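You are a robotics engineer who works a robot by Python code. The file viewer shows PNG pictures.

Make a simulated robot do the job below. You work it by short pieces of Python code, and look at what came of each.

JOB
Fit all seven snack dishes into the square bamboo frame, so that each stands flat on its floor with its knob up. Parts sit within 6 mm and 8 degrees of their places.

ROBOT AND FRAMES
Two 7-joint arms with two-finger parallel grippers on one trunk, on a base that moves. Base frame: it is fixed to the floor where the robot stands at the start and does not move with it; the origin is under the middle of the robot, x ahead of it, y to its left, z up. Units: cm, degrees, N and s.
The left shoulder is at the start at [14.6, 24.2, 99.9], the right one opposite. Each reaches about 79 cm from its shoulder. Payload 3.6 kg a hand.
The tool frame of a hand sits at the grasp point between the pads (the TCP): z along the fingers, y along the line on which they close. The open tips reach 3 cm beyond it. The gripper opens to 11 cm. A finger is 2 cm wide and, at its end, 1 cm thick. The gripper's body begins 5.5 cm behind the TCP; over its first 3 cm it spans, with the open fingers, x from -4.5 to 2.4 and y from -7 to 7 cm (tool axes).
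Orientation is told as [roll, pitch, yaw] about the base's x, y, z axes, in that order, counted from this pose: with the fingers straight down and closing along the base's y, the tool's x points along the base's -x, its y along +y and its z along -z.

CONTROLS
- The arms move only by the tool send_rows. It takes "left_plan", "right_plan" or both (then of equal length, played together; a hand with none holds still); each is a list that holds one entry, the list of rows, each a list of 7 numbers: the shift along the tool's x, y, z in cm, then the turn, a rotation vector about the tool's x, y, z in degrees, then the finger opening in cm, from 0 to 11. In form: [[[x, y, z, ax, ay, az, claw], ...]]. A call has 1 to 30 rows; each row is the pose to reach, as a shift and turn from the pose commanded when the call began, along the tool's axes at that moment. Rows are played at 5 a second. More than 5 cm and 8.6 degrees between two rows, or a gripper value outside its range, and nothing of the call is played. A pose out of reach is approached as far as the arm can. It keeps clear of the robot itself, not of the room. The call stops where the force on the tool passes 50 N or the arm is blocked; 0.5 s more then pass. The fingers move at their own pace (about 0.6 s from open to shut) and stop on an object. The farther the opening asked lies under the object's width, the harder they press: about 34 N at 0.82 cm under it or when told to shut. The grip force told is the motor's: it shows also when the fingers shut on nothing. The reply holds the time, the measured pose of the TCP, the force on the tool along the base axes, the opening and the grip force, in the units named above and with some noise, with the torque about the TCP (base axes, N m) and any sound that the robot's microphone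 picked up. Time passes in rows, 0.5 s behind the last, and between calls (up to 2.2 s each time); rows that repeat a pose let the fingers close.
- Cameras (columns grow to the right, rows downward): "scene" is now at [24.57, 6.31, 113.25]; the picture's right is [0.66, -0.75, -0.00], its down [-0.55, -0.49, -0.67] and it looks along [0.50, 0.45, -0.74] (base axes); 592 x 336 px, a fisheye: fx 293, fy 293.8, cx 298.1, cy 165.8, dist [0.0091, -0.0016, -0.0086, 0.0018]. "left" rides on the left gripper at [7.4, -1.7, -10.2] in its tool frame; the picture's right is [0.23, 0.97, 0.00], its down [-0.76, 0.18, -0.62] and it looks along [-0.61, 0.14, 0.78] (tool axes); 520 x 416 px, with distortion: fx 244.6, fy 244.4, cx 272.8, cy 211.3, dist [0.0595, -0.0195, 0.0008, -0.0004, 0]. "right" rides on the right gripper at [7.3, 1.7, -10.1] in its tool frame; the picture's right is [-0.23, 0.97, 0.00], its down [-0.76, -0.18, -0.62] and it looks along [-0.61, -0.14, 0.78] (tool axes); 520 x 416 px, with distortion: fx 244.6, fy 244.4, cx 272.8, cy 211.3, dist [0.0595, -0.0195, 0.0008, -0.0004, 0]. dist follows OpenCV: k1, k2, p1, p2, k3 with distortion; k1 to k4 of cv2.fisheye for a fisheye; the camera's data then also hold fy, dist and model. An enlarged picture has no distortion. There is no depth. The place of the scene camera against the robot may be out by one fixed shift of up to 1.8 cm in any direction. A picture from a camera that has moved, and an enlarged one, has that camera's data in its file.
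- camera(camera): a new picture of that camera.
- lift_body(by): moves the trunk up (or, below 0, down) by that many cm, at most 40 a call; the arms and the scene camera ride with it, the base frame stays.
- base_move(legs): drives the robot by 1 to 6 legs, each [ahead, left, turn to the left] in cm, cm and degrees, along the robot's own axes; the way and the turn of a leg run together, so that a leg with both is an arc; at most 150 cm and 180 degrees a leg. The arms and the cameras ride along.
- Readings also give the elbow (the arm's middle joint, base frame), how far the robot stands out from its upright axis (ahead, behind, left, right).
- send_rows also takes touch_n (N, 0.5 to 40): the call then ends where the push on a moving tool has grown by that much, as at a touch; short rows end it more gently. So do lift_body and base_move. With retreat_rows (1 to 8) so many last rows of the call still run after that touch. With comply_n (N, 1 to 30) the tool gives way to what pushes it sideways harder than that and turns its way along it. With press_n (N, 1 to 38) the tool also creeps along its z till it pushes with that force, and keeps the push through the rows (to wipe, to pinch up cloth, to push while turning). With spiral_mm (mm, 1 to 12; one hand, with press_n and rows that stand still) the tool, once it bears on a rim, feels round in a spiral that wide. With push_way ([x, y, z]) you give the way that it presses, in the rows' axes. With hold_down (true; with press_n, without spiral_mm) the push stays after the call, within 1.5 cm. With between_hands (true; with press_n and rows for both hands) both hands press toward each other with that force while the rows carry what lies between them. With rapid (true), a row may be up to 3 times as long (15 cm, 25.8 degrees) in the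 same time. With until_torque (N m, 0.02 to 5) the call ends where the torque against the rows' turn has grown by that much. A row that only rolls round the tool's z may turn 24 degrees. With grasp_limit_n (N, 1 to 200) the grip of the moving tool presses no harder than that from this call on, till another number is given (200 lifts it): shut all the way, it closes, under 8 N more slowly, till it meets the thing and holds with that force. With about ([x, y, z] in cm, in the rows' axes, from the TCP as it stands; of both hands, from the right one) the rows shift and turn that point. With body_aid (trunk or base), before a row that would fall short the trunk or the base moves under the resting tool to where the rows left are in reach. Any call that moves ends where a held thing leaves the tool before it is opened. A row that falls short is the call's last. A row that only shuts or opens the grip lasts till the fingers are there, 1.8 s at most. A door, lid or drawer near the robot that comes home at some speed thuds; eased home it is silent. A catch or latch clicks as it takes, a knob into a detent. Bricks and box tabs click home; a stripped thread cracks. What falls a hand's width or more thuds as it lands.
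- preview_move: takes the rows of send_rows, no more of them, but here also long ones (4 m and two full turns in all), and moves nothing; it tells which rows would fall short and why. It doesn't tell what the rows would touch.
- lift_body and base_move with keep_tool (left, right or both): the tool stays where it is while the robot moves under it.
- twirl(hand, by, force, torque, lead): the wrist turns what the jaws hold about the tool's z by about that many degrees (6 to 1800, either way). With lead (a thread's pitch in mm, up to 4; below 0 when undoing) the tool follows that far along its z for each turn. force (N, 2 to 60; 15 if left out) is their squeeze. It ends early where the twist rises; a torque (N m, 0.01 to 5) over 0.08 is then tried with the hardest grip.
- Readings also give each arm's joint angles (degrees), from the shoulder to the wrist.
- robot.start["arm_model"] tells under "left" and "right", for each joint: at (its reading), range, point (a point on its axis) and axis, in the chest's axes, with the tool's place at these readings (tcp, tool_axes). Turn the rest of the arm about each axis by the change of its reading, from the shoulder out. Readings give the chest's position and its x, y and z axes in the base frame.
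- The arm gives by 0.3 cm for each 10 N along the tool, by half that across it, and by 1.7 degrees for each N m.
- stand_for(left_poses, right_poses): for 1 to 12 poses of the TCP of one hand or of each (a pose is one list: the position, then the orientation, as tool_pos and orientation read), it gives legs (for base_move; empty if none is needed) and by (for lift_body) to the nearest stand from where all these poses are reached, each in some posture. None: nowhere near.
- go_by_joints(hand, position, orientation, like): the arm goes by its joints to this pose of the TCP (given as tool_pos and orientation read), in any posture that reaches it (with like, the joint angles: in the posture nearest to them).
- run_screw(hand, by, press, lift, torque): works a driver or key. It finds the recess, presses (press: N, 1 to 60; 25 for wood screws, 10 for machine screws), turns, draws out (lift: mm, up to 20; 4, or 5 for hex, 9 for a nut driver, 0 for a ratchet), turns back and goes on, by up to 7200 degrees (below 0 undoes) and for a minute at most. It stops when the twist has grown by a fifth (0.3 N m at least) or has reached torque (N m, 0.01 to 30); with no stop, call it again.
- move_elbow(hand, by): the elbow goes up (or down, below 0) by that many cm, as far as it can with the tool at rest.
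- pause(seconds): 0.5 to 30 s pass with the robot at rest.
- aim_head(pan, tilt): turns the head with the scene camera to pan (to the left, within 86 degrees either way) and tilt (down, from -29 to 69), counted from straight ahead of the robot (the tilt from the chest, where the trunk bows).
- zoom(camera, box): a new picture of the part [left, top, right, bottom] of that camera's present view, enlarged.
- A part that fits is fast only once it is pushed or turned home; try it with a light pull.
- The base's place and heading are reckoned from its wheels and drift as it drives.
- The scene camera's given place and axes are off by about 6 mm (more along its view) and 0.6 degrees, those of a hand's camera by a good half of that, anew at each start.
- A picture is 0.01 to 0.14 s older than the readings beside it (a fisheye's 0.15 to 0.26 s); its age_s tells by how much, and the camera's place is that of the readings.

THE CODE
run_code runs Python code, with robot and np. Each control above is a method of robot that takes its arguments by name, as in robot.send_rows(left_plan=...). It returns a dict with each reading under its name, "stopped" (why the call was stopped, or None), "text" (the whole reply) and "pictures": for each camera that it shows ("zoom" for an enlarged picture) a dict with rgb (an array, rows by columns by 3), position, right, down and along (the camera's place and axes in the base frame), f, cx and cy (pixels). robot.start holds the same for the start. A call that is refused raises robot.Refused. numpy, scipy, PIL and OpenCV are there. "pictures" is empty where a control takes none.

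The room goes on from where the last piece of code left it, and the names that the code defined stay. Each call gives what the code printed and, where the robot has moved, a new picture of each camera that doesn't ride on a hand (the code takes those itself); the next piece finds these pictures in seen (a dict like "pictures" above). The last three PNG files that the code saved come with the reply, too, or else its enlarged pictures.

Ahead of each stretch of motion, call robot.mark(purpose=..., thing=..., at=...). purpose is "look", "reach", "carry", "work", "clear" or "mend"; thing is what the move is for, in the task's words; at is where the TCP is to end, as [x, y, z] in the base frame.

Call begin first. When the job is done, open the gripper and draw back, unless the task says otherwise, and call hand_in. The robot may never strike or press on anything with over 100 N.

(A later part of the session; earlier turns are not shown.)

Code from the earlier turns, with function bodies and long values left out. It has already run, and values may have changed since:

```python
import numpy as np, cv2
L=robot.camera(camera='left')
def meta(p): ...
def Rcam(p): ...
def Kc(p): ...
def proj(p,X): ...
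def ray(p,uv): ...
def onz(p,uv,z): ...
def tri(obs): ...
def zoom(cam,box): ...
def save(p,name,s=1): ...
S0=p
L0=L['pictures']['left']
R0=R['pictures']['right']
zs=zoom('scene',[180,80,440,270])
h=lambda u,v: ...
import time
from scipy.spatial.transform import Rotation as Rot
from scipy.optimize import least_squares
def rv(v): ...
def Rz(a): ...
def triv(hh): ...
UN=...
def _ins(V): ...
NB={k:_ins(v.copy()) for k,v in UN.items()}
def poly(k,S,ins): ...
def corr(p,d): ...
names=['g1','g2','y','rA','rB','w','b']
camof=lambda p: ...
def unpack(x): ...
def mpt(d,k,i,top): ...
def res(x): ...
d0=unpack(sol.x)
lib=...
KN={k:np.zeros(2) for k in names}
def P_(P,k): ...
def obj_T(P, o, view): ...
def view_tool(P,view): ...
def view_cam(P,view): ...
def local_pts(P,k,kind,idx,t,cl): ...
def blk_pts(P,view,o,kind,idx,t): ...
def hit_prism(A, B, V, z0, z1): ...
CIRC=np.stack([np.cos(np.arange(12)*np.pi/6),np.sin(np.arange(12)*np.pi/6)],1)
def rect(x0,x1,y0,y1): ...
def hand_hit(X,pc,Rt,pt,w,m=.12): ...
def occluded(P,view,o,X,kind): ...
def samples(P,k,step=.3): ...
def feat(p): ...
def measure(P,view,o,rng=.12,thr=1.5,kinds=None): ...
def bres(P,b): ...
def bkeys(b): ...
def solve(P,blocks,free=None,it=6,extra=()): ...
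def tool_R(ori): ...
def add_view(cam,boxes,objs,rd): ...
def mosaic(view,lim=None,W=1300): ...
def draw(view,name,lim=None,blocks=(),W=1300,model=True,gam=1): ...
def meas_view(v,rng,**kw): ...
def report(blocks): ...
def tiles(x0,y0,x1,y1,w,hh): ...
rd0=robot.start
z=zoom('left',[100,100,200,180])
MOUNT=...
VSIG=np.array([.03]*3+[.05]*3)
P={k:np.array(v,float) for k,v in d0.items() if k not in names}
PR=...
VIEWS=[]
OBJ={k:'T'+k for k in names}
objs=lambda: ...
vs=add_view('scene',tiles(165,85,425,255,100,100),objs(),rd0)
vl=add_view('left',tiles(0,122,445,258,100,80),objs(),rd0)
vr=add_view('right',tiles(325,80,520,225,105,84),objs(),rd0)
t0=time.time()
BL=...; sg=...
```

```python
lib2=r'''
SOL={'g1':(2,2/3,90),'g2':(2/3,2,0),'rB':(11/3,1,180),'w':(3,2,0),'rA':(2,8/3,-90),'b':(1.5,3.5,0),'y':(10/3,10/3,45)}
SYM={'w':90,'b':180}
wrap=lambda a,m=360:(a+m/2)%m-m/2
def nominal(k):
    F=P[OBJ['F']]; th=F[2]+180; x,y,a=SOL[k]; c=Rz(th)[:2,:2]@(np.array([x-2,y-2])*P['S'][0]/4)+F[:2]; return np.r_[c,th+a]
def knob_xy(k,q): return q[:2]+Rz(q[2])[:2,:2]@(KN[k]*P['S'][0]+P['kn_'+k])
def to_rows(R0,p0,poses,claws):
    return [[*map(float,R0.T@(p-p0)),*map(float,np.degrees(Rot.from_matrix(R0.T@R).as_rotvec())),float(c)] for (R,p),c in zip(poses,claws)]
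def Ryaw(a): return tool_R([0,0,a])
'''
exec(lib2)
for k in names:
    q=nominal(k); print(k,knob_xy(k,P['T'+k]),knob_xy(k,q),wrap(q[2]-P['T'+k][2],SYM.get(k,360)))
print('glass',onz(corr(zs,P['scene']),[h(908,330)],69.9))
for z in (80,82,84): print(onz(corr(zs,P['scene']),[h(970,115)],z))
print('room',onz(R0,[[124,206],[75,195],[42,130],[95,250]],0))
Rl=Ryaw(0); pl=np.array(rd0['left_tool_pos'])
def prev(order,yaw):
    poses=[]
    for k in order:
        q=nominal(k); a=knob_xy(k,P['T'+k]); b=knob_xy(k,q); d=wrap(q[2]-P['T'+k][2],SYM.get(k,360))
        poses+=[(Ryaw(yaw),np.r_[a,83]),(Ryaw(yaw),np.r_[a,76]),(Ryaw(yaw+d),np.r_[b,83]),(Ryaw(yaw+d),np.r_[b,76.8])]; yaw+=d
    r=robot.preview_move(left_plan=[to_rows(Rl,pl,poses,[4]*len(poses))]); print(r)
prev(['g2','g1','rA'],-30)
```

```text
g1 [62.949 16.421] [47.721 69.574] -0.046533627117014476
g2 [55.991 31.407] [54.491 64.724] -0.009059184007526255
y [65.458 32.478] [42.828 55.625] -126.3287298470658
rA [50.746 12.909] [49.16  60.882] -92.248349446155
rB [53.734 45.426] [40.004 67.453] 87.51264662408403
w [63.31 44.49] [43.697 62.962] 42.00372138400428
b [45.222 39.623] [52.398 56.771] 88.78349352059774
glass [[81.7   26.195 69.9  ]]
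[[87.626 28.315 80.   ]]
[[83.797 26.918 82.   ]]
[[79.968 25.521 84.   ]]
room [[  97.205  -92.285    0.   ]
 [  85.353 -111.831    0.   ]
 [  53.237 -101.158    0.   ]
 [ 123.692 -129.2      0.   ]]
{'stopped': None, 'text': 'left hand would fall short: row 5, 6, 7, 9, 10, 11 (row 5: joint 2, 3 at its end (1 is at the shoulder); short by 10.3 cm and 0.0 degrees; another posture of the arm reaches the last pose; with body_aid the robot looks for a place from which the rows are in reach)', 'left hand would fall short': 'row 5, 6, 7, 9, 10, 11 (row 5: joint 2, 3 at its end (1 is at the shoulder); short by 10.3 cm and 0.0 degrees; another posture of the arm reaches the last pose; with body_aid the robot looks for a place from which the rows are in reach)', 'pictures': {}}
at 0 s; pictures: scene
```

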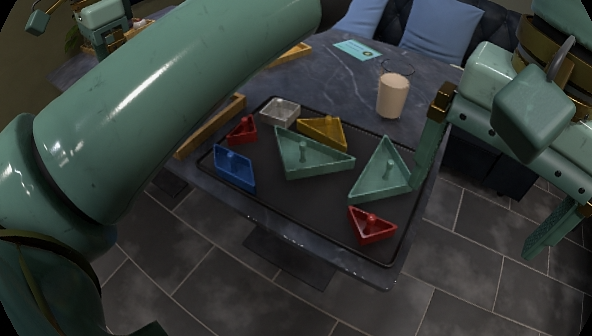

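```python
AM=robot.start['arm_model']
def fk(side,q,rd):
    m=AM[side]; R=np.eye(3); t=np.zeros(3); pts=[]
    for i in range(7):
        a=np.array(m['axis'][i]); a/=np.linalg.norm(a); c=np.array(m['point'][i]); pts.append(R@c+t)
        Ri=rv(a*(q[i]-m['at'][i])); t=R@(c-Ri@c)+t; R=R@Ri
    C=np.array(rd['chest axes']).T; o=np.array(rd['chest position'])
    return C@R@np.array(m['tool_axes']).T, C@(R@np.array(m['tcp'])+t)+o, np.array(pts)@C.T+o
print(fk('left',rd0['left_joint angles'],rd0))
def ik(side,R,p,q0,rd,fix=None):
    rg=np.array(AM[side]['range'])
    def f(q):
        R1,p1,_=fk(side,q,rd); r=np.r_[p1-p,np.degrees(Rot.from_matrix(R.T@R1).as_rotvec())*.5]
        return np.r_[r,(q[fix[0]]-fix[1])*.5] if fix else np.r_[r,(q-q0)*.001]
    s=least_squares(f,np.clip(q0,rg[:,0]+.1,rg[:,1]-.1),bounds=(rg[:,0],rg[:,1]),max_nfev=60); return s.x,np.linalg.norm(s.fun[:6])
for nm,xy,yaw in[('g2',(56,31.4),-30),('g1',(63,16.4),-30),('rA',(50.7,12.9),-30),('B',(54.5,64.7),-30),('y_place',(42.8,55.6),-160),('b',(45.2,39.6),-120)]:
    q=np.array(rd0['left_joint angles'],float); print(nm)
    for q3 in(140,100,60,20,-20,-60,-80,-100,-120,-140):
        q,e=ik('left',Ryaw(yaw),np.r_[xy,77],q,rd0,(2,q3)); print('  ',np.round(q),round(e,1),np.round(fk('left',q,rd0)[2][3]))
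```

```text
(array([[-1.   , -0.001,  0.   ],
       [-0.001,  1.   ,  0.   ],
       [-0.   ,  0.   , -1.   ]]), array([33.346, 47.94 , 96.921]), array([[ 14.679,  17.42 ,  99.988],
       [ 14.679,  24.22 ,  99.988],
       [ 23.81 ,  23.092, 101.704],
       [ 45.205,  23.097, 106.976],
       [ 43.07 ,  31.797, 110.605],
       [ 33.339,  47.934, 115.922],
       [ 33.344,  47.933, 110.425]]))
g2
   [141. -23. 140. 102.  48.  61.  77.] 0.4 [ 41.  14. 113.]
   [113. -23. 102.  85.  53. 105.  55.] 6.8 [ 45.  15. 101.]
   [ 82. -23.  57.  93.  52. 154.  28.] 4.4 [41. 14. 87.]
   [ 58. -21.  26. 104.  62. 164.  37.] 5.4 [35. 14. 78.]
   [ 58.  40. -22. 104. 161. 164. 106.] 1.7 [32. 43. 82.]
   [ 77.  41. -51.  99. 164. 164. 118.] 7.0 [37. 43. 88.]
   [ 85.  41. -65. 102. 164. 164. 125.] 11.5 [38. 43. 90.]
   [ 92.  43. -80. 110. 164. 164. 136.] 16.2 [38. 43. 93.]
   [101.  45. -96. 122. 164. 164. 151.] 20.9 [39. 44. 96.]
   [ 109.   58. -119.  142.  164.  139.  172.] 25.9 [33. 49. 98.]
g1
   [130. -23. 144.  61.  26.  81. 107.] 5.8 [ 43.  14. 107.]
   [109. -23. 100.  35.  44. 112. 102.] 8.5 [44. 15. 99.]
   [ 96. -23.  59.  41.  70. 132.  89.] 8.0 [44. 14. 94.]
   [ 70. -23.  19.  76.  73. 164.  63.] 2.4 [39. 13. 83.]
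   [ 70.   6. -22.  78. 131. 164. 100.] 3.2 [40. 26. 82.]
   [ 84.  19. -54.  82. 164. 161. 126.] 4.2 [43. 32. 88.]
   [ 90.  19. -66.  82. 164. 164. 129.] 8.8 [44. 32. 91.]
   [ 94.  18. -77.  85. 164. 164. 135.] 13.5 [44. 31. 92.]
   [ 98.  19. -89.  93. 164. 164. 145.] 18.5 [45. 31. 94.]
   [ 103.   19. -101.  104.  164.  164.  159.] 23.8 [45. 32. 95.]
rA
   [141. -23. 147.  96.  42.  75.  80.] 14.3 [ 41.  13. 113.]
   [105. -23. 100.  14.  32. 128. 114.] 18.6 [44. 15. 96.]
   [ 97. -23.  59.  26.  62. 141.  95.] 18.6 [44. 14. 95.]
   [ 46. -23.  10. 105.  81. 164.  61.] 10.8 [30. 12. 75.]
   [ 32. -23. -14. 117.  76. 164.  75.] 9.3 [23. 11. 73.]
   [ 74.  25. -56. 113. 164. 164. 146.] 2.9 [39. 35. 84.]
   [ 81.  24. -69. 115. 164. 164. 155.] 7.4 [41. 34. 86.]
   [ 87.  23. -82. 120. 164. 164. 166.] 12.2 [42. 34. 89.]
   [ 93.  22. -94. 124. 164. 164. 172.] 16.4 [43. 33. 91.]
   [  99.   21. -104.  125.  164.  164.  172.] 20.5 [44. 33. 93.]
B
   [131.  33. 140.  50.  10.  75.  71.] 0.0 [ 39.  43. 107.]
   [111.  22. 100.  50.  53.  99.  48.] 0.0 [43. 39. 99.]
   [ 88.  26.  60.  50.  85. 131.  38.] 0.0 [40. 40. 91.]
   [ 72.  42.  20.  50. 129. 146.  50.] 0.0 [34. 46. 88.]
   [ 87.  50. -17.  31. 164. 132.  66.] 3.1 [35. 48. 94.]
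   [ 99.  55. -50.  35. 164. 158.  54.] 11.2 [35. 48. 98.]
   [108.  53. -66.  30. 164. 164.  46.] 14.5 [ 36.  48. 100.]
   [114.  48. -78.  20. 164. 164.  41.] 17.8 [ 37.  46. 102.]
   [118.  43. -88.  11. 164. 164.  35.] 21.3 [ 39.  44. 103.]
   [120.  38. -98.   2. 164. 164.  28.] 25.0 [ 41.  41. 104.]
y_place
   [161.  29. 140. 102.   4.  37. -48.] 0.0 [ 33.  41. 119.]
   [ 114.    0.  100.  102.   60.   95. -111.] 0.0 [ 46.  27. 101.]
   [  74.    4.   63.  102.   51.  164. -142.] 1.8 [40. 29. 82.]
   [ 24.  58.  21.  99. 164. 164. -58.] 1.5 [18. 51. 85.]
   [ 53.  63. -13.  83. 164. 164. -57.] 8.8 [25. 52. 89.]
   [ 84.  62. -48.  62. 164. 164. -65.] 15.2 [30. 51. 94.]
   [ 112.   46.  -69.    2.  164.  164. -101.] 18.6 [ 38.  45. 102.]
   [ 115.   44.  -79.    2.  164.  164. -101.] 20.6 [ 39.  44. 102.]
   [ 117.   43.  -88.    2.  164.  164. -103.] 23.5 [ 39.  43. 103.]
   [ 119.   42.  -97.    2.  164.  164. -105.] 26.9 [ 40.  43. 103.]
b
   [149.  -9. 140. 122.  55.  45. -35.] 0.0 [ 40.  21. 118.]
   [114. -23. 101. 117.  61. 100. -65.] 3.0 [ 45.  15. 101.]
   [ 75. -23.  60. 121.  40. 163. -97.] 0.3 [40. 14. 84.]
   [ 48. -22.  30. 126.  55. 164. -72.] 8.9 [30. 14. 75.]
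   [ 43.  54. -16. 119. 164. 164.  19.] 5.0 [25. 49. 84.]
   [ 67.  59. -51. 122. 164. 164.  35.] 11.9 [29. 50. 89.]
   [ 79.  61. -69. 130. 164. 164.  47.] 15.3 [30. 50. 92.]
   [ 92.  63. -88. 139. 164. 164.  59.] 18.4 [31. 51. 95.]
   [  92.   78. -119.  144.  164.  101.  113.] 20.8 [23. 54. 96.]
   [ 110.   81. -140.  144.  164.   89.  121.] 20.9 [21. 55. 98.]
at 0 s; pictures: none, as the robot has not moved
```

```python
for nm,xy,yaw in[('g2',(56,31.4),0),('g1',(63,16.4),0),('rA',(50.7,12.9),0),('B',(54.5,64.7),0),('A',(47.7,69.6),0),('s1',(40,67.5),0),('y_place',(42.8,55.6),0),('b',(45.2,39.6),0)]:
    print(nm)
    for seed in([120,40,-80,90,-100,110,-90],[120,40,-80,90,10,-110,90]):
        q=np.array(seed,float)
        for q3 in(-70,-90,-110,-130):
            best=None
            for q7 in(q[6],-120,0,120):
                qq,e=ik('left',Ryaw(yaw),np.r_[xy,77],np.r_[q[:6],q7],rd0,(2,q3))
                if best is None or e<best[1]-1e-3: best=(qq,e)
                if e<.01: break
            q,e=best; print('  ',np.round(q),round(e,1),np.round(fk('left',q,rd0)[2][3]))
poses=[]
for k in names:
    poses+=[[*map(float,knob_xy(k,P['T'+k])),76,0,0,0]]
for k in ('g1','g2','rB','y'): poses+=[[*map(float,knob_xy(k,nominal(k))),77,0,0,0]]
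print(robot.stand_for(left_poses=poses))
```

```text
g2
   [  90.   58.  -71.  105. -138.  114. -172.] 1.0 [33. 49. 94.]
   [ 105.   59.  -90.  103. -126.  104. -168.] 0.0 [33. 49. 98.]
   [ 120.   57. -110.  103. -115.   92. -163.] 0.0 [ 34.  49. 102.]
   [ 135.   52. -130.  103. -102.   79. -160.] 0.0 [ 35.  48. 107.]
   [  90.   57.  -70.  103.  119. -116.   82.] 0.0 [33. 49. 94.]
   [ 105.   59.  -90.  103.  119. -104.   77.] 0.0 [33. 49. 98.]
   [ 120.   57. -110.  103.  120.  -92.   72.] 0.0 [ 34.  49. 102.]
   [ 135.   52. -130.  103.  123.  -79.   66.] 0.0 [ 34.  48. 107.]
g1
   [  93.   28.  -70.   82. -149.  122. -172.] 0.1 [42. 37. 92.]
   [ 106.   30.  -90.   82. -127.  105. -161.] 0.0 [43. 37. 98.]
   [ 119.   28. -110.   82. -107.   89. -155.] 0.0 [ 43.  36. 103.]
   [ 130.   22. -130.   82.  -85.   74. -153.] 0.0 [ 43.  34. 108.]
   [  93.   28.  -70.   82.  116. -123.   92.] 0.0 [42. 36. 92.]
   [ 106.   30.  -90.   82.  120. -105.   85.] 0.0 [43. 37. 98.]
   [ 119.   28. -110.   82.  126.  -89.   78.] 0.0 [ 43.  36. 103.]
   [ 130.   22. -130.   82.  136.  -74.   68.] 0.0 [ 43.  34. 108.]
rA
   [  88.   34.  -70.  113. -152.  130. -153.] 0.0 [40. 39. 90.]
   [ 104.   36.  -90.  113. -130.  107. -137.] 0.0 [41. 40. 97.]
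   [ 121.   34. -110.  113. -113.   88. -128.] 0.0 [ 42.  39. 104.]
   [ 137.   26. -130.  113.  -94.   66. -123.] 0.0 [ 42.  36. 111.]
   [  88.   34.  -70.  113.  122. -130.  121.] 0.0 [40. 39. 90.]
   [ 104.   36.  -90.  113.  118. -107.  111.] 0.0 [41. 40. 97.]
   [ 121.   34. -110.  113.  118.  -88.  103.] 0.0 [ 42.  39. 104.]
   [ 137.   26. -130.  113.  122.  -66.   93.] 0.0 [ 42.  36. 111.]
B
   [  94.   68.  -70.   50. -132.  108.  126.] 0.0 [28. 52. 97.]
   [ 105.   69.  -90.   50. -120.  102.  129.] 0.0 [28. 52. 99.]
   [ 116.   68. -110.   50. -108.   96.  131.] 0.0 [ 29.  52. 100.]
   [ 127.   66. -130.   50.  -95.   90.  132.] 0.0 [ 29.  52. 102.]
   [  94.   68.  -70.   50.  117. -108.   15.] 0.0 [28. 52. 97.]
   [ 105.   69.  -90.   50.  124. -102.   12.] 0.0 [28. 52. 99.]
   [ 116.   68. -110.   50.  130.  -96.    9.] 0.0 [ 29.  52. 100.]
   [ 127.   66. -130.   50.  138.  -90.    5.] 0.0 [ 29.  52. 102.]
A
   [  89.   79.  -70.   53. -126.  105.  121.] 0.0 [23. 54. 98.]
   [ 104.   79.  -90.   53. -118.  101.  123.] 0.0 [23. 54. 99.]
   [ 118.   79. -110.   53. -111.   97.  124.] 0.0 [ 23.  54. 100.]
   [ 132.   77. -130.   53. -102.   92.  125.] 0.0 [ 24.  54. 102.]
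   [  89.   79.  -70.   53.  120. -105.    7.] 0.0 [23. 54. 98.]
   [ 104.   79.  -90.   53.  124. -101.    5.] 0.0 [23. 54. 99.]
   [ 118.   79. -110.   53.  128.  -97.    3.] 0.0 [ 23.  54. 100.]
   [ 132.   77. -130.   53.  133.  -92.    0.] 0.0 [ 24.  54. 102.]
s1
   [  78.   97.  -70.   78. -111.   94.  133.] 0.0 [ 14.  56. 101.]
   [ 102.   97.  -90.   78. -117.   98.  131.] 0.0 [ 14.  56. 100.]
   [ 126.   97. -110.   78. -123.  102.  129.] 0.0 [14. 56. 99.]
   [ 152.   99. -130.   78. -131.  108.  126.] 0.0 [14. 55. 97.]
   [ 78.  97. -70.  78. 125. -94.   9.] 0.0 [ 14.  56. 101.]
   [102.  97. -90.  78. 123. -98.  11.] 0.0 [ 14.  56. 100.]
   [ 126.   97. -110.   78.  121. -102.   13.] 0.0 [14. 56. 99.]
   [ 152.   99. -130.   78.  119. -108.   16.] 0.0 [14. 55. 97.]
y_place
   [  80.   97.  -70.  102. -117.   95.  157.] 0.0 [ 14.  56. 101.]
   [ 103.   96.  -90.  102. -121.   98.  156.] 0.0 [ 14.  56. 100.]
   [ 125.   97. -110.  102. -125.  102.  154.] 0.0 [14. 56. 99.]
   [ 148.   99. -130.  102. -130.  107.  151.] 0.0 [14. 55. 97.]
   [ 80.  97. -70. 102. 120. -95.  34.] 0.0 [ 14.  56. 101.]
   [103.  96. -90. 102. 119. -98.  36.] 0.0 [ 14.  56. 100.]
   [ 125.   97. -110.  102.  119. -102.   37.] 0.0 [14. 56. 99.]
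   [ 148.   99. -130.  102.  119. -108.   40.] 0.0 [14. 55. 97.]
b
   [  84.   84.  -70.  123. -129.  103. -172.] 0.9 [21. 55. 98.]
   [ 103.   84.  -90.  122. -126.  101. -172.] 0.4 [21. 55. 99.]
   [ 122.   83. -110.  122. -124.   98. -172.] 0.0 [ 21.  55. 100.]
   [ 140.   82. -130.  122. -121.   95. -170.] 0.0 [ 21.  55. 102.]
   [  84.   84.  -70.  122.  117. -104.   71.] 0.0 [21. 55. 98.]
   [ 103.   84.  -90.  122.  117. -101.   69.] 0.0 [21. 55. 99.]
   [ 122.   84. -110.  122.  117.  -98.   68.] 0.0 [ 21.  55. 100.]
   [ 140.   82. -130.  122.  116.  -95.   67.] 0.0 [ 21.  55. 102.]
{'stopped': None, 'text': 'legs: [[15.0, 7.5, 0.0]]\nby: 10.0', 'legs': [[15.0, 7.5, 0.0]], 'by': 10.0, 'pictures': {}}
at 0 s; pictures: scene
```

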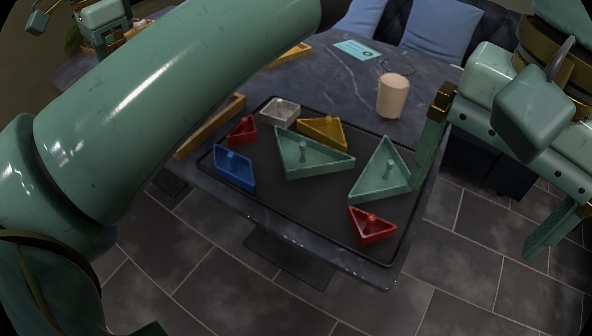

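```python
for ps in poses: print(np.round(ps[:3],1), robot.stand_for(left_poses=[ps])['text'].replace('\n',' '))
q0=np.array(rd0['left_joint angles'],float)
for seed,yaw in(([120,57,-110,103,120,-92,72],0),([120,57,-110,103,-115,92,9],180),([120,57,-110,103,-115,92,9],-110),([120,57,-110,103,-115,92,9],110)):
    q1,e=ik('left',Ryaw(yaw),np.r_[56,31.4,84],np.array(seed,float),rd0,(2,-90)); print(q1,e)
    for s in np.linspace(0,1,9):
        R,p,pt=fk('left',q0+(q1-q0)*s,rd0); print('   ',np.round(p),np.round(R[:,2],2),np.round(pt[3]),np.round(pt[5]))
```

```text
[62.9 16.4 76. ] legs: [] by: -10.0
[56.  31.4 76. ] legs: [] by: 0.0
[65.5 32.5 76. ] legs: [] by: -10.0
[50.7 12.9 76. ] legs: [] by: 0.0
[53.7 45.4 76. ] legs: [] by: 0.0
[63.3 44.5 76. ] legs: [[7.5, 0.0, 0.0]] by: 0.0
[45.2 39.6 76. ] legs: [] by: 0.0
[47.7 69.6 77. ] legs: [[7.5, 7.5, 0.0]] by: 0.0
[54.5 64.7 77. ] legs: [[7.5, 7.5, 0.0]] by: 0.0
[40.  67.5 77. ] legs: [] by: -10.0
[42.8 55.6 77. ] legs: [] by: 0.0
[ 114.839   58.655  -90.     102.751  130.387 -113.769   81.651] 4.1063471844360946e-14
    [33. 48. 97.] [ 0.  0. -1.] [ 45.  23. 107.] [ 33.  48. 116.]
    [ 24.  55. 108.] [-0.31  0.5  -0.81] [ 45.  27. 107.] [ 30.  46. 123.]
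    [ 16.  54. 125.] [-0.65  0.72 -0.23] [ 44.  31. 107.] [ 28.  41. 129.]
    [ 15.  42. 142.] [-0.76  0.43  0.48] [ 44.  34. 107.] [ 30.  34. 133.]
    [ 25.  24. 149.] [-0.46 -0.23  0.86] [ 42.  37. 106.] [ 34.  28. 133.]
    [ 43.   9. 141.] [ 0.1  -0.77  0.62] [ 41.  40. 106.] [ 41.  24. 129.]
    [ 57.   7. 122.] [ 0.52 -0.85 -0.06] [ 39.  44. 104.] [ 48.  23. 123.]
    [ 62.  16. 100.] [ 0.46 -0.49 -0.74] [ 37.  47. 103.] [ 53.  26. 114.]
    [56. 31. 84.] [ 0. -0. -1.] [ 33.  49. 101.] [ 56.  31. 103.]
[ 114.834   58.665  -90.     102.754 -124.578  113.77     6.682] 3.8890398431839464e-14
    [33. 48. 97.] [ 0.  0. -1.] [ 45.  23. 107.] [ 33.  48. 116.]
    [ 24.  47. 105.] [-0.3   0.1  -0.95] [ 45.  27. 107.] [ 30.  46. 123.]
    [ 18.  41. 113.] [-0.56  0.03 -0.83] [ 44.  31. 107.] [ 28.  41. 129.]
    [ 17.  31. 119.] [-0.69 -0.17 -0.7 ] [ 44.  34. 107.] [ 30.  34. 133.]
    [ 22.  20. 120.] [-0.64 -0.42 -0.64] [ 42.  37. 106.] [ 34.  28. 133.]
    [ 32.  13. 117.] [-0.44 -0.59 -0.68] [ 41.  40. 106.] [ 41.  24. 129.]
    [ 44.  12. 108.] [-0.2  -0.57 -0.8 ] [ 39.  44. 104.] [ 48.  23. 123.]
    [53. 19. 96.] [-0.03 -0.35 -0.94] [ 36.  47. 103.] [ 53.  26. 114.]
    [56. 31. 84.] [-0.  0. -1.] [ 33.  49. 101.] [ 56.  31. 103.]
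[ 114.834   58.661  -90.     102.762 -124.577  113.769   76.695] 6.960442133085201e-13
    [33. 48. 97.] [ 0.  0. -1.] [ 45.  23. 107.] [ 33.  48. 116.]
    [ 24.  47. 105.] [-0.3   0.1  -0.95] [ 45.  27. 107.] [ 30.  46. 123.]
    [ 18.  41. 113.] [-0.56  0.03 -0.83] [ 44.  31. 107.] [ 28.  41. 129.]
    [ 17.  31. 119.] [-0.69 -0.17 -0.7 ] [ 44.  34. 107.] [ 30.  34. 133.]
    [ 22.  20. 120.] [-0.64 -0.42 -0.64] [ 42.  37. 106.] [ 34.  28. 133.]
    [ 32.  13. 117.] [-0.44 -0.59 -0.68] [ 41.  40. 106.] [ 41.  24. 129.]
    [ 44.  12. 108.] [-0.2  -0.57 -0.8 ] [ 39.  44. 104.] [ 48.  23. 123.]
    [53. 19. 96.] [-0.03 -0.35 -0.94] [ 36.  47. 103.] [ 53.  26. 114.]
    [56. 31. 84.] [-0.  0. -1.] [ 33.  49. 101.] [ 56.  31. 103.]
[ 114.833   58.656  -90.     102.737 -124.579  113.769  -63.325] 1.832649892929749e-13
    [33. 48. 97.] [ 0.  0. -1.] [ 45.  23. 107.] [ 33.  48. 116.]
    [ 24.  47. 105.] [-0.3   0.1  -0.95] [ 45.  27. 107.] [ 30.  46. 123.]
    [ 18.  41. 113.] [-0.56  0.03 -0.83] [ 44.  31. 107.] [ 28.  41. 129.]
    [ 17.  31. 119.] [-0.69 -0.17 -0.7 ] [ 44.  34. 107.] [ 30.  34. 133.]
    [ 22.  20. 120.] [-0.64 -0.42 -0.64] [ 42.  37. 106.] [ 34.  28. 133.]
    [ 32.  13. 117.] [-0.44 -0.59 -0.68] [ 41.  40. 106.] [ 41.  24. 129.]
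    [ 44.  12. 108.] [-0.2  -0.57 -0.8 ] [ 39.  44. 104.] [ 48.  23. 123.]
    [53. 19. 96.] [-0.03 -0.35 -0.94] [ 37.  47. 103.] [ 53.  26. 114.]
    [56. 31. 84.] [ 0.  0. -1.] [ 33.  49. 101.] [ 56.  31. 103.]
at 0 s; pictures: scene
```

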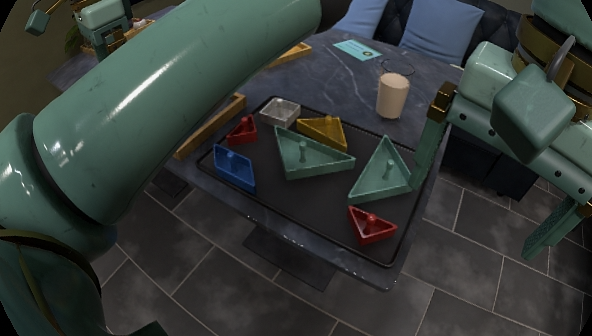

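```python
za=zoom('scene',[15,0,190,110]); save(za,'a.png',2); print(meta(za),za['rgb'].shape)
zb=zoom('scene',[40,150,350,336]); save((255*(zb['rgb']/255.)**.6).astype(np.uint8),'b.png',1.5); print(meta(zb))
Sc=corr(S0,P['scene'])
print('table edge',onz(Sc,[[47,79],[150,160],[385,290]],69.9), onz(L0,[[5,92],[300,113],[515,126]],69.9))
print('feet',onz(Sc,[[243,244],[324,291],[172,197],[152,181]],1),onz(L0,[[198,98],[295,105],[403,111],[498,117]],1))
print('base corner',onz(Sc,[[156,321]],25),onz(Sc,[[156,321]],10))
print('floor seen by left cam',onz(L0,[[0,0],[260,0],[519,0]],0))
```

```text
{'position': array([ 24.57,   6.31, 113.25]), 'right': array([ 0.662, -0.749, -0.   ]), 'down': array([-0.555, -0.49 , -0.672]), 'along': array([ 0.504,  0.445, -0.74 ]), 'f': 304.7, 'cx': 653.2, 'cy': 653.2, 'age_s': 0.228} (592, 592, 3)
{'position': array([ 24.57,   6.31, 113.25]), 'right': array([ 0.662, -0.749, -0.   ]), 'down': array([-0.555, -0.49 , -0.672]), 'along': array([ 0.504,  0.445, -0.74 ]), 'f': 353.2, 'cx': 520.5, 'cy': 137.6, 'age_s': 0.228}
table edge [[ 20.091 150.861  69.9  ]
 [ 34.577  57.068  69.9  ]
 [ 44.273   4.886  69.9  ]] [[42.81  13.046 69.9  ]
 [35.935 52.592 69.9  ]
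 [30.922 83.855 69.9  ]]
feet [[ 52.354  61.231   1.   ]
 [ 58.997  22.422   1.   ]
 [ 44.339 106.834   1.   ]
 [ 41.897 124.934   1.   ]] [[ 58.497  23.07    1.   ]
 [ 52.001  61.557   1.   ]
 [ 44.588 105.414   1.   ]
 [ 38.549 144.276   1.   ]]
base corner [[ 7.713 49.012 25.   ]] [[ 4.616 56.446 10.   ]]
floor seen by left cam [[ 43.913 -39.964   0.   ]
 [ 24.273  41.509   0.   ]
 [  5.792 122.981   0.   ]]
at 0 s; pictures: a.png, b.png
```

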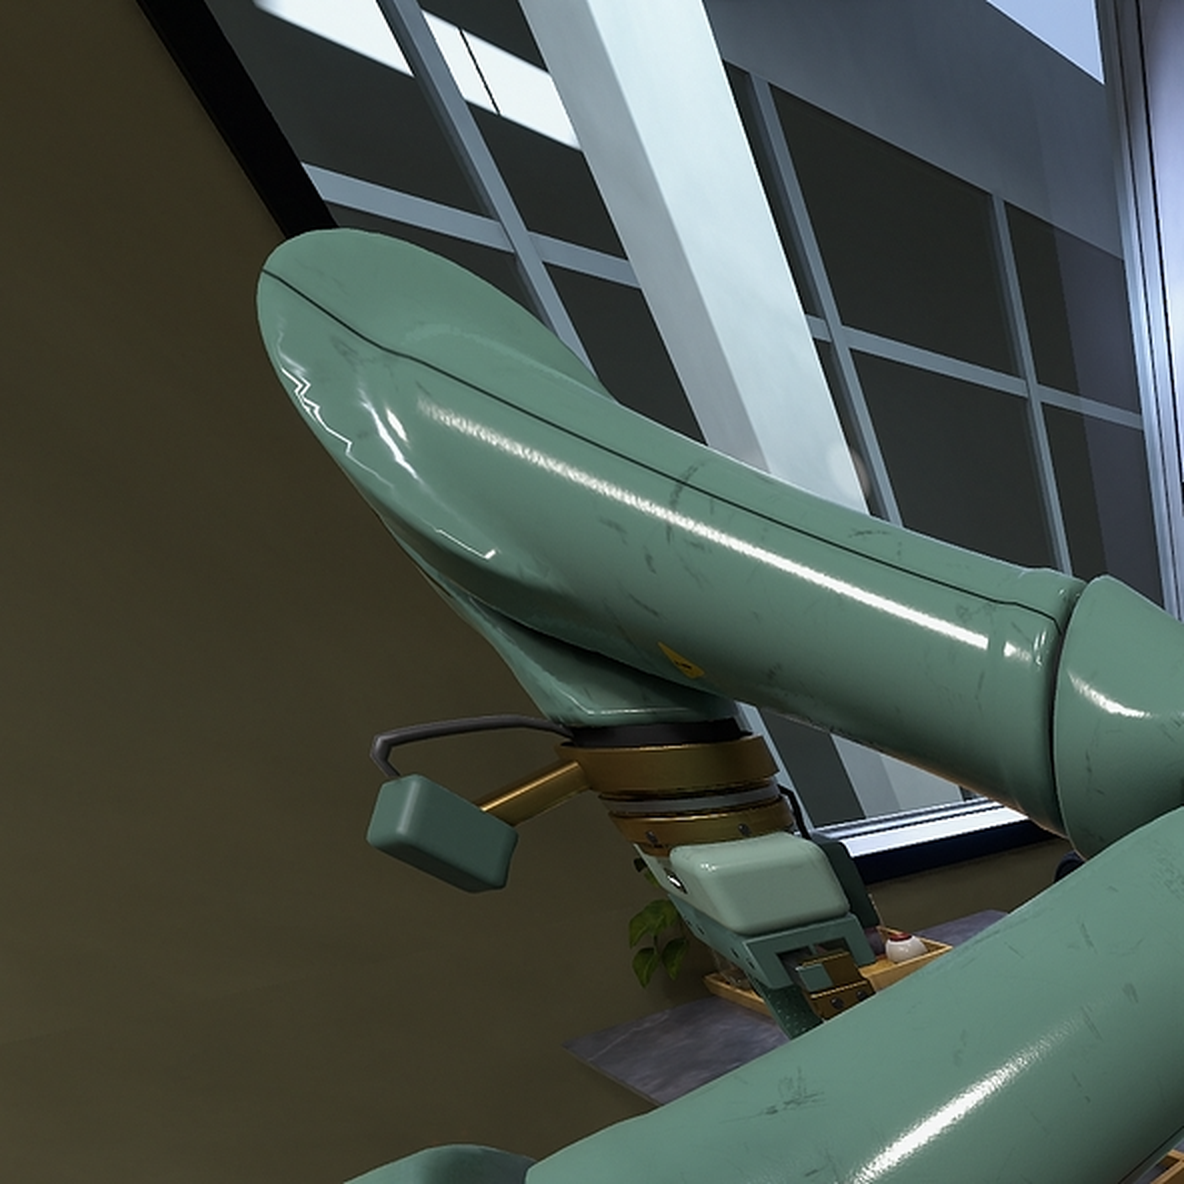

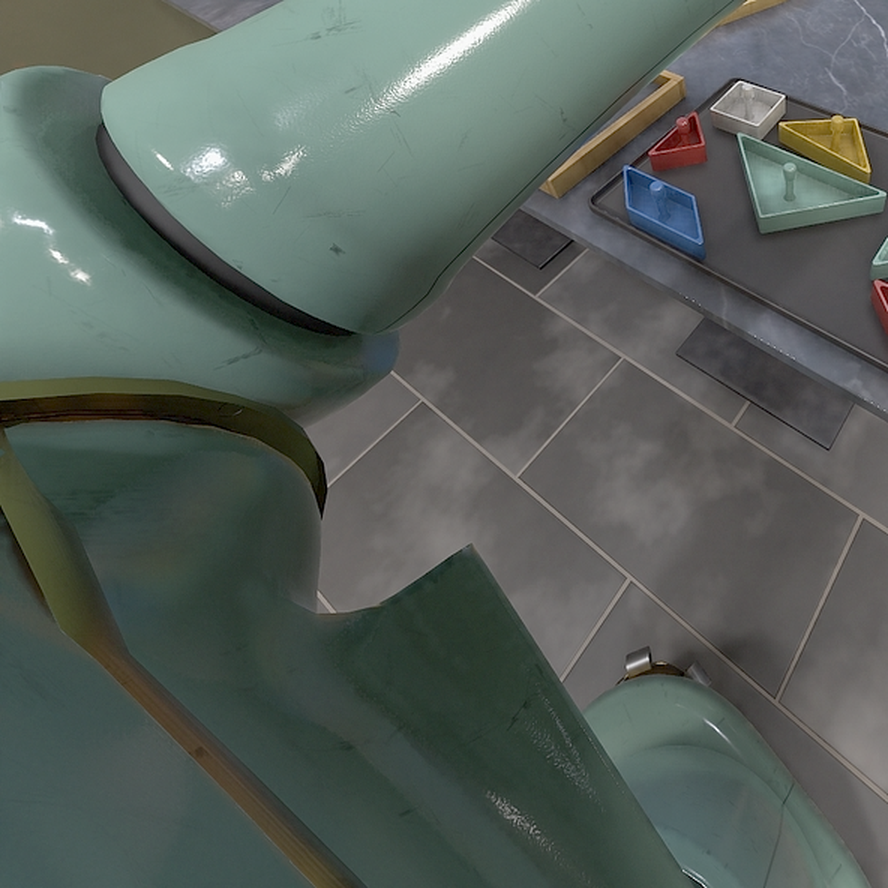

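```python
zac=corr(za,P['scene'])
print('caddy',onz(zac,[h(708,990),h(775,1020),h(563,1047)],69.9)); d=ray(zac,[h(632,950),h(645,987)]); print('leaf',zac['position']+d*((128-6)/d[:,1:2]))
zbc=corr(zb,P['scene']); print('wheel',onz(zbc,[[640/1.5,660/1.5]],8),onz(zbc,[[870/1.5,880/1.5]],25))
rdx=dict(rd0); Rb=Rz(10); rdx['chest position']=Rb@np.array(rd0['chest position'])+[-1,60,0]; rdx['chest axes']=(Rb@np.array(rd0['chest axes']).T).T
print('left arm',np.round(fk('left',rd0['left_joint angles'],rdx)[2][[1,3,5]]))
q=np.array(rd0['right_joint angles'],float); yaw=-65
for k in ['g2','g1','rA','b','y','rB','w']:
    qn=nominal(k); d=wrap(qn[2]-P['T'+k][2],SYM.get(k,360))
    for xy,yw in((knob_xy(k,P['T'+k]),yaw),(knob_xy(k,qn),yaw+d)):
        q,e=ik('right',Ryaw(yw),np.r_[xy,77],q,rdx,(2,-100)); print(k,round(yw),np.round(q),round(e,2),np.round(fk('right',q,rdx)[2][3]))
    yaw+=d
```

```text
caddy [[ 41.588 164.876  69.9  ]
 [ 44.908 141.181  69.9  ]
 [ 19.442 155.481  69.9  ]]
leaf [[ 33.338 127.736  85.912]
 [ 31.982 127.736  81.824]]
wheel [[13.896 24.126  8.   ]] [[ 20.623 -10.443  25.   ]]
left arm [[  9.  86. 100.]
 [ 40.  91. 107.]
 [ 24. 113. 116.]]
g2 -65 [ 113.   73. -100.  110. -122.   99.  -98.] 0.0 [ 35.  12. 100.]
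g2 -65 [ 113.   19. -100.   94. -118.   97.  -60.] 0.0 [ 49.  37. 101.]
g1 -65 [ 112.   73. -100.   77. -118.   99. -131.] 0.0 [ 35.  12. 100.]
g1 -65 [ 113.   11. -100.  100. -118.   96.  -46.] 0.0 [ 49.  41. 101.]
rA -65 [ 114.   96. -100.  102. -123.  100. -130.] 0.0 [22.  8. 99.]
rA -157 [ 113.   27. -100.  111. -121.   97.   42.] 0.0 [ 48.  32. 101.]
b -157 [ 111.   71. -100.  136. -128.  100.   21.] 0.0 [ 35.  13. 100.]
b -69 [ 113.   34. -100.  110. -121.   97.  -56.] 0.0 [ 47.  29. 101.]
y -69 [ 112.   57. -100.   84. -118.   98. -105.] 0.0 [ 41.  18. 100.]
y -195 [ 112.   37. -100.  130. -125.   99.   88.] 0.0 [ 47.  27. 100.]
rB -195 [ 113.   54. -100.  116. -123.   98.   57.] 0.0 [ 42.  19. 100.]
rB -107 [ 113.   12. -100.  117. -121.   96.   12.] 0.0 [ 49.  40. 101.]
w -107 [ 113.   46. -100.   91. -119.   98.  -47.] 0.0 [ 45.  23. 100.]
w -65 [ 113.   23. -100.  118. -122.   97.  -38.] 0.0 [ 49.  35. 101.]
at 0 s; pictures: none, as the robot has not moved
```

```python
def brief(r,s='right'):
    print('stopped:',r['stopped'],'| t',r.get('time_s'),r[s+'_tool_pos'],r[s+'_orientation'],'F',r[s+'_force'],'T',r[s+'_torque'],'w',r[s+'_grip_width'],'gf',r[s+'_grip_force'],'q',r[s+'_joint angles'],'el',r[s+'_elbow'],'chest',r['chest position'],'base',r['robot x, y, heading'],{k:v for k,v in r.items() if k not in rd0})
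robot.mark(purpose='reach',thing='snack dishes and bamboo frame',at=[42,70,96.5])
r=robot.base_move(legs=[[4.0,60,10]]); print(r['text'])
if r['stopped'] is None:
    robot.mark(purpose='look',thing='bamboo frame and snack dishes',at=list(r['right_tool_pos']))
    rd=robot.aim_head(pan=-22,tilt=55); print(rd['text'])
    Rp=robot.camera(camera='right')['pictures']['right']; save(Rp,'a.png',2)
```

```text
time_s: 3.8
left_tool_pos: [23.07, 113.17, 96.76]
left_orientation: [0.0, 0.1, 10.2]
left_force: [-0.3, 0.9, -0.2]
left_torque: [0.01, 0.04, -0.02]
left_grip_width: 11.0
left_grip_force: 0.0
left_joint angles: [121.3, -6.9, 64.9, 122.3, 16.5, 134.1, 9.2]
left_elbow: [39.08, 90.77, 106.84]
right_tool_pos: [41.29, 70.17, 96.42]
right_orientation: [0.0, 0.0, 10.0]
right_force: [0.2, 0.4, -0.1]
right_torque: [-0.03, 0.03, 0.01]
right_grip_width: 10.98
right_grip_force: 0.0
right_joint angles: [130.9, 9.2, -81.6, 102.0, -108.3, 119.2, -124.9]
right_elbow: [46.52, 41.96, 111.01]
trunk travel left (down, up): [-11.9, 64.4]
robot x, y, heading: [-1.18, 60.36, 10.2]
stands out: [52.4, 27.5, 54.9, 31.7]
chest position: [11.27, 62.41, 100.6]
chest axes: [[0.9208, 0.1644, -0.3537], [-0.1759, 0.9844, -0.0005], [0.3481, 0.0626, 0.9353]]
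head pan, tilt: [41.5, 47.7]
time_s: 5.5
left_tool_pos: [23.04, 113.19, 96.78]
left_orientation: [0.0, 0.1, 10.1]
left_force: [0.0, 0.6, 0.2]
left_torque: [-0.02, 0.01, 0.03]
left_grip_width: 11.0
left_grip_force: 0.0
left_joint angles: [121.3, -6.9, 64.9, 122.3, 16.5, 134.1, 9.2]
left_elbow: [39.39, 90.66, 106.81]
right_tool_pos: [41.36, 70.0, 96.33]
right_orientation: [0.0, 0.0, 10.0]
right_force: [0.0, 0.3, 0.7]
right_torque: [-0.01, 0.0, 0.01]
right_grip_width: 10.98
right_grip_force: 0.2
right_joint angles: [130.9, 9.2, -81.6, 102.0, -108.3, 119.2, -124.9]
right_elbow: [46.52, 41.96, 111.01]
trunk travel left (down, up): [-11.9, 64.4]
robot x, y, heading: [-1.18, 60.33, 10.2]
stands out: [52.4, 27.5, 54.9, 31.8]
chest position: [11.3, 62.4, 100.46]
chest axes: [[0.9208, 0.1643, -0.3538], [-0.1757, 0.9844, -0.0001], [0.3483, 0.0623, 0.9353]]
head pan, tilt: [-22.0, 55.1]
at 5 s; pictures: scene, a.png
```

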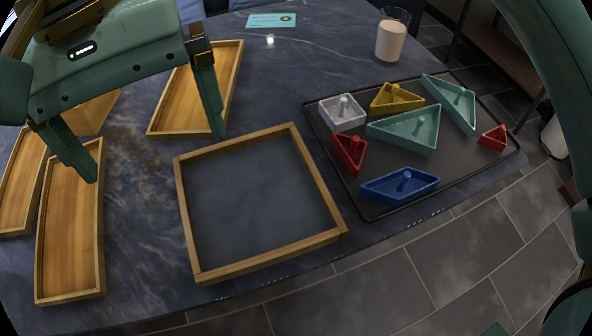

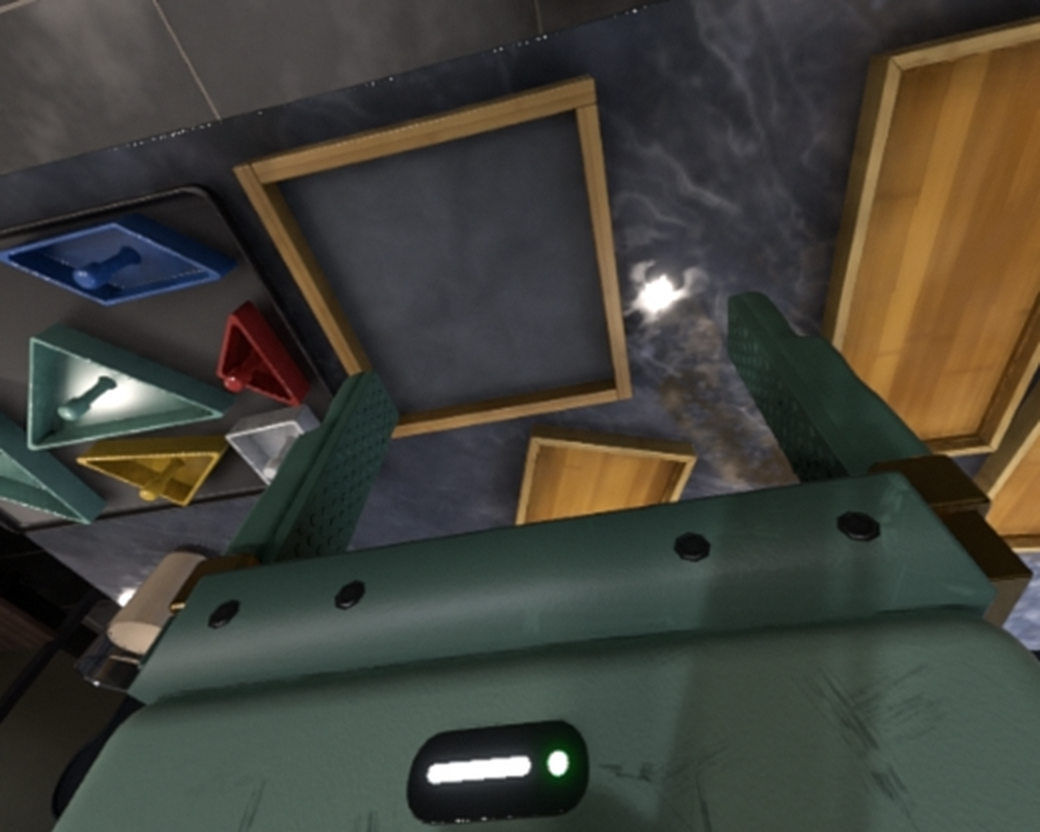

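```python
lib3=r'''
def view_tool(P,view):
    e=P['v%d'%view['id']]; R=rv(e[3:])@view['Rt']; p=view['pt']+e[:3]
    if view.get('old'):
        o=P['old']; c=np.array([50,40,0.]); R=Rz(o[2])@R; p=Rz(o[2])@(p-c)+c+[o[0],o[1],0]
    return R,p
def view_cam(P,view):
    Rt,pt=view_tool(P,view); R=Rt@view['Rm']; p=pt+Rt@view['pm']; d=P[view.get('ck',view['cam'])]
    return R@rv(d[3:]), p+R@d[:3]
def bkeys(b):
    k,pk=b['o']; v=b['view']; ks=[pk,v.get('ck',v['cam']),'v%d'%v['id']]+(['old'] if v.get('old') else [])
    if k=='F': return ks+['a','wf','Hf','ztab','zf']
    return ks+['S','g','t','db','H','Hk','rk','rf','kn_'+k]+{'T':['zt'],'P':['zf'],'H':[]}[pk[0]]
def lock_view(v,rngs=(.9,.6,.35,.2,.12,.07),only=None):
    # fit this view's own pose freely to the known model
    key='v%d'%v['id']; old=PR[key]; PR[key]=(np.zeros(6),np.array([1,1,1,.5,.5,.5]))
    for rng in rngs:
        bl=[b for b in meas_view(v,rng,kinds=(0,2,3,6) if rng>.25 else None) if b['o'][1][0]!='H' and (only is None or b['o'][0] in only)]; solve(P,bl,free=[key],it=12)
    PR[key]=old; return P[key].copy()
'''
exec(lib3)
for v in VIEWS: v['old']=True
vs['ck']='scene0'; P['scene0']=P['scene'].copy(); PR['scene0']=PR['scene']; P['old']=np.zeros(3); PR['old']=(np.zeros(3),np.array([2,2,2.]))
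for k in names: PR['kn_'+k]=(np.zeros(2),np.array([.01,.01]))
BLK={v['id']:[b for b in BL if b['view'] is v] for v in VIEWS}
v3=add_view('scene',tiles(165,60,520,295,110,110),objs(),rd)
v4=add_view('right',tiles(0,30,325,270,115,92),objs(),rd)
draw(v3,'a.png',W=1500); draw(v4,'b.png')
```

```text
at 5 s; pictures: a.png, b.png
```

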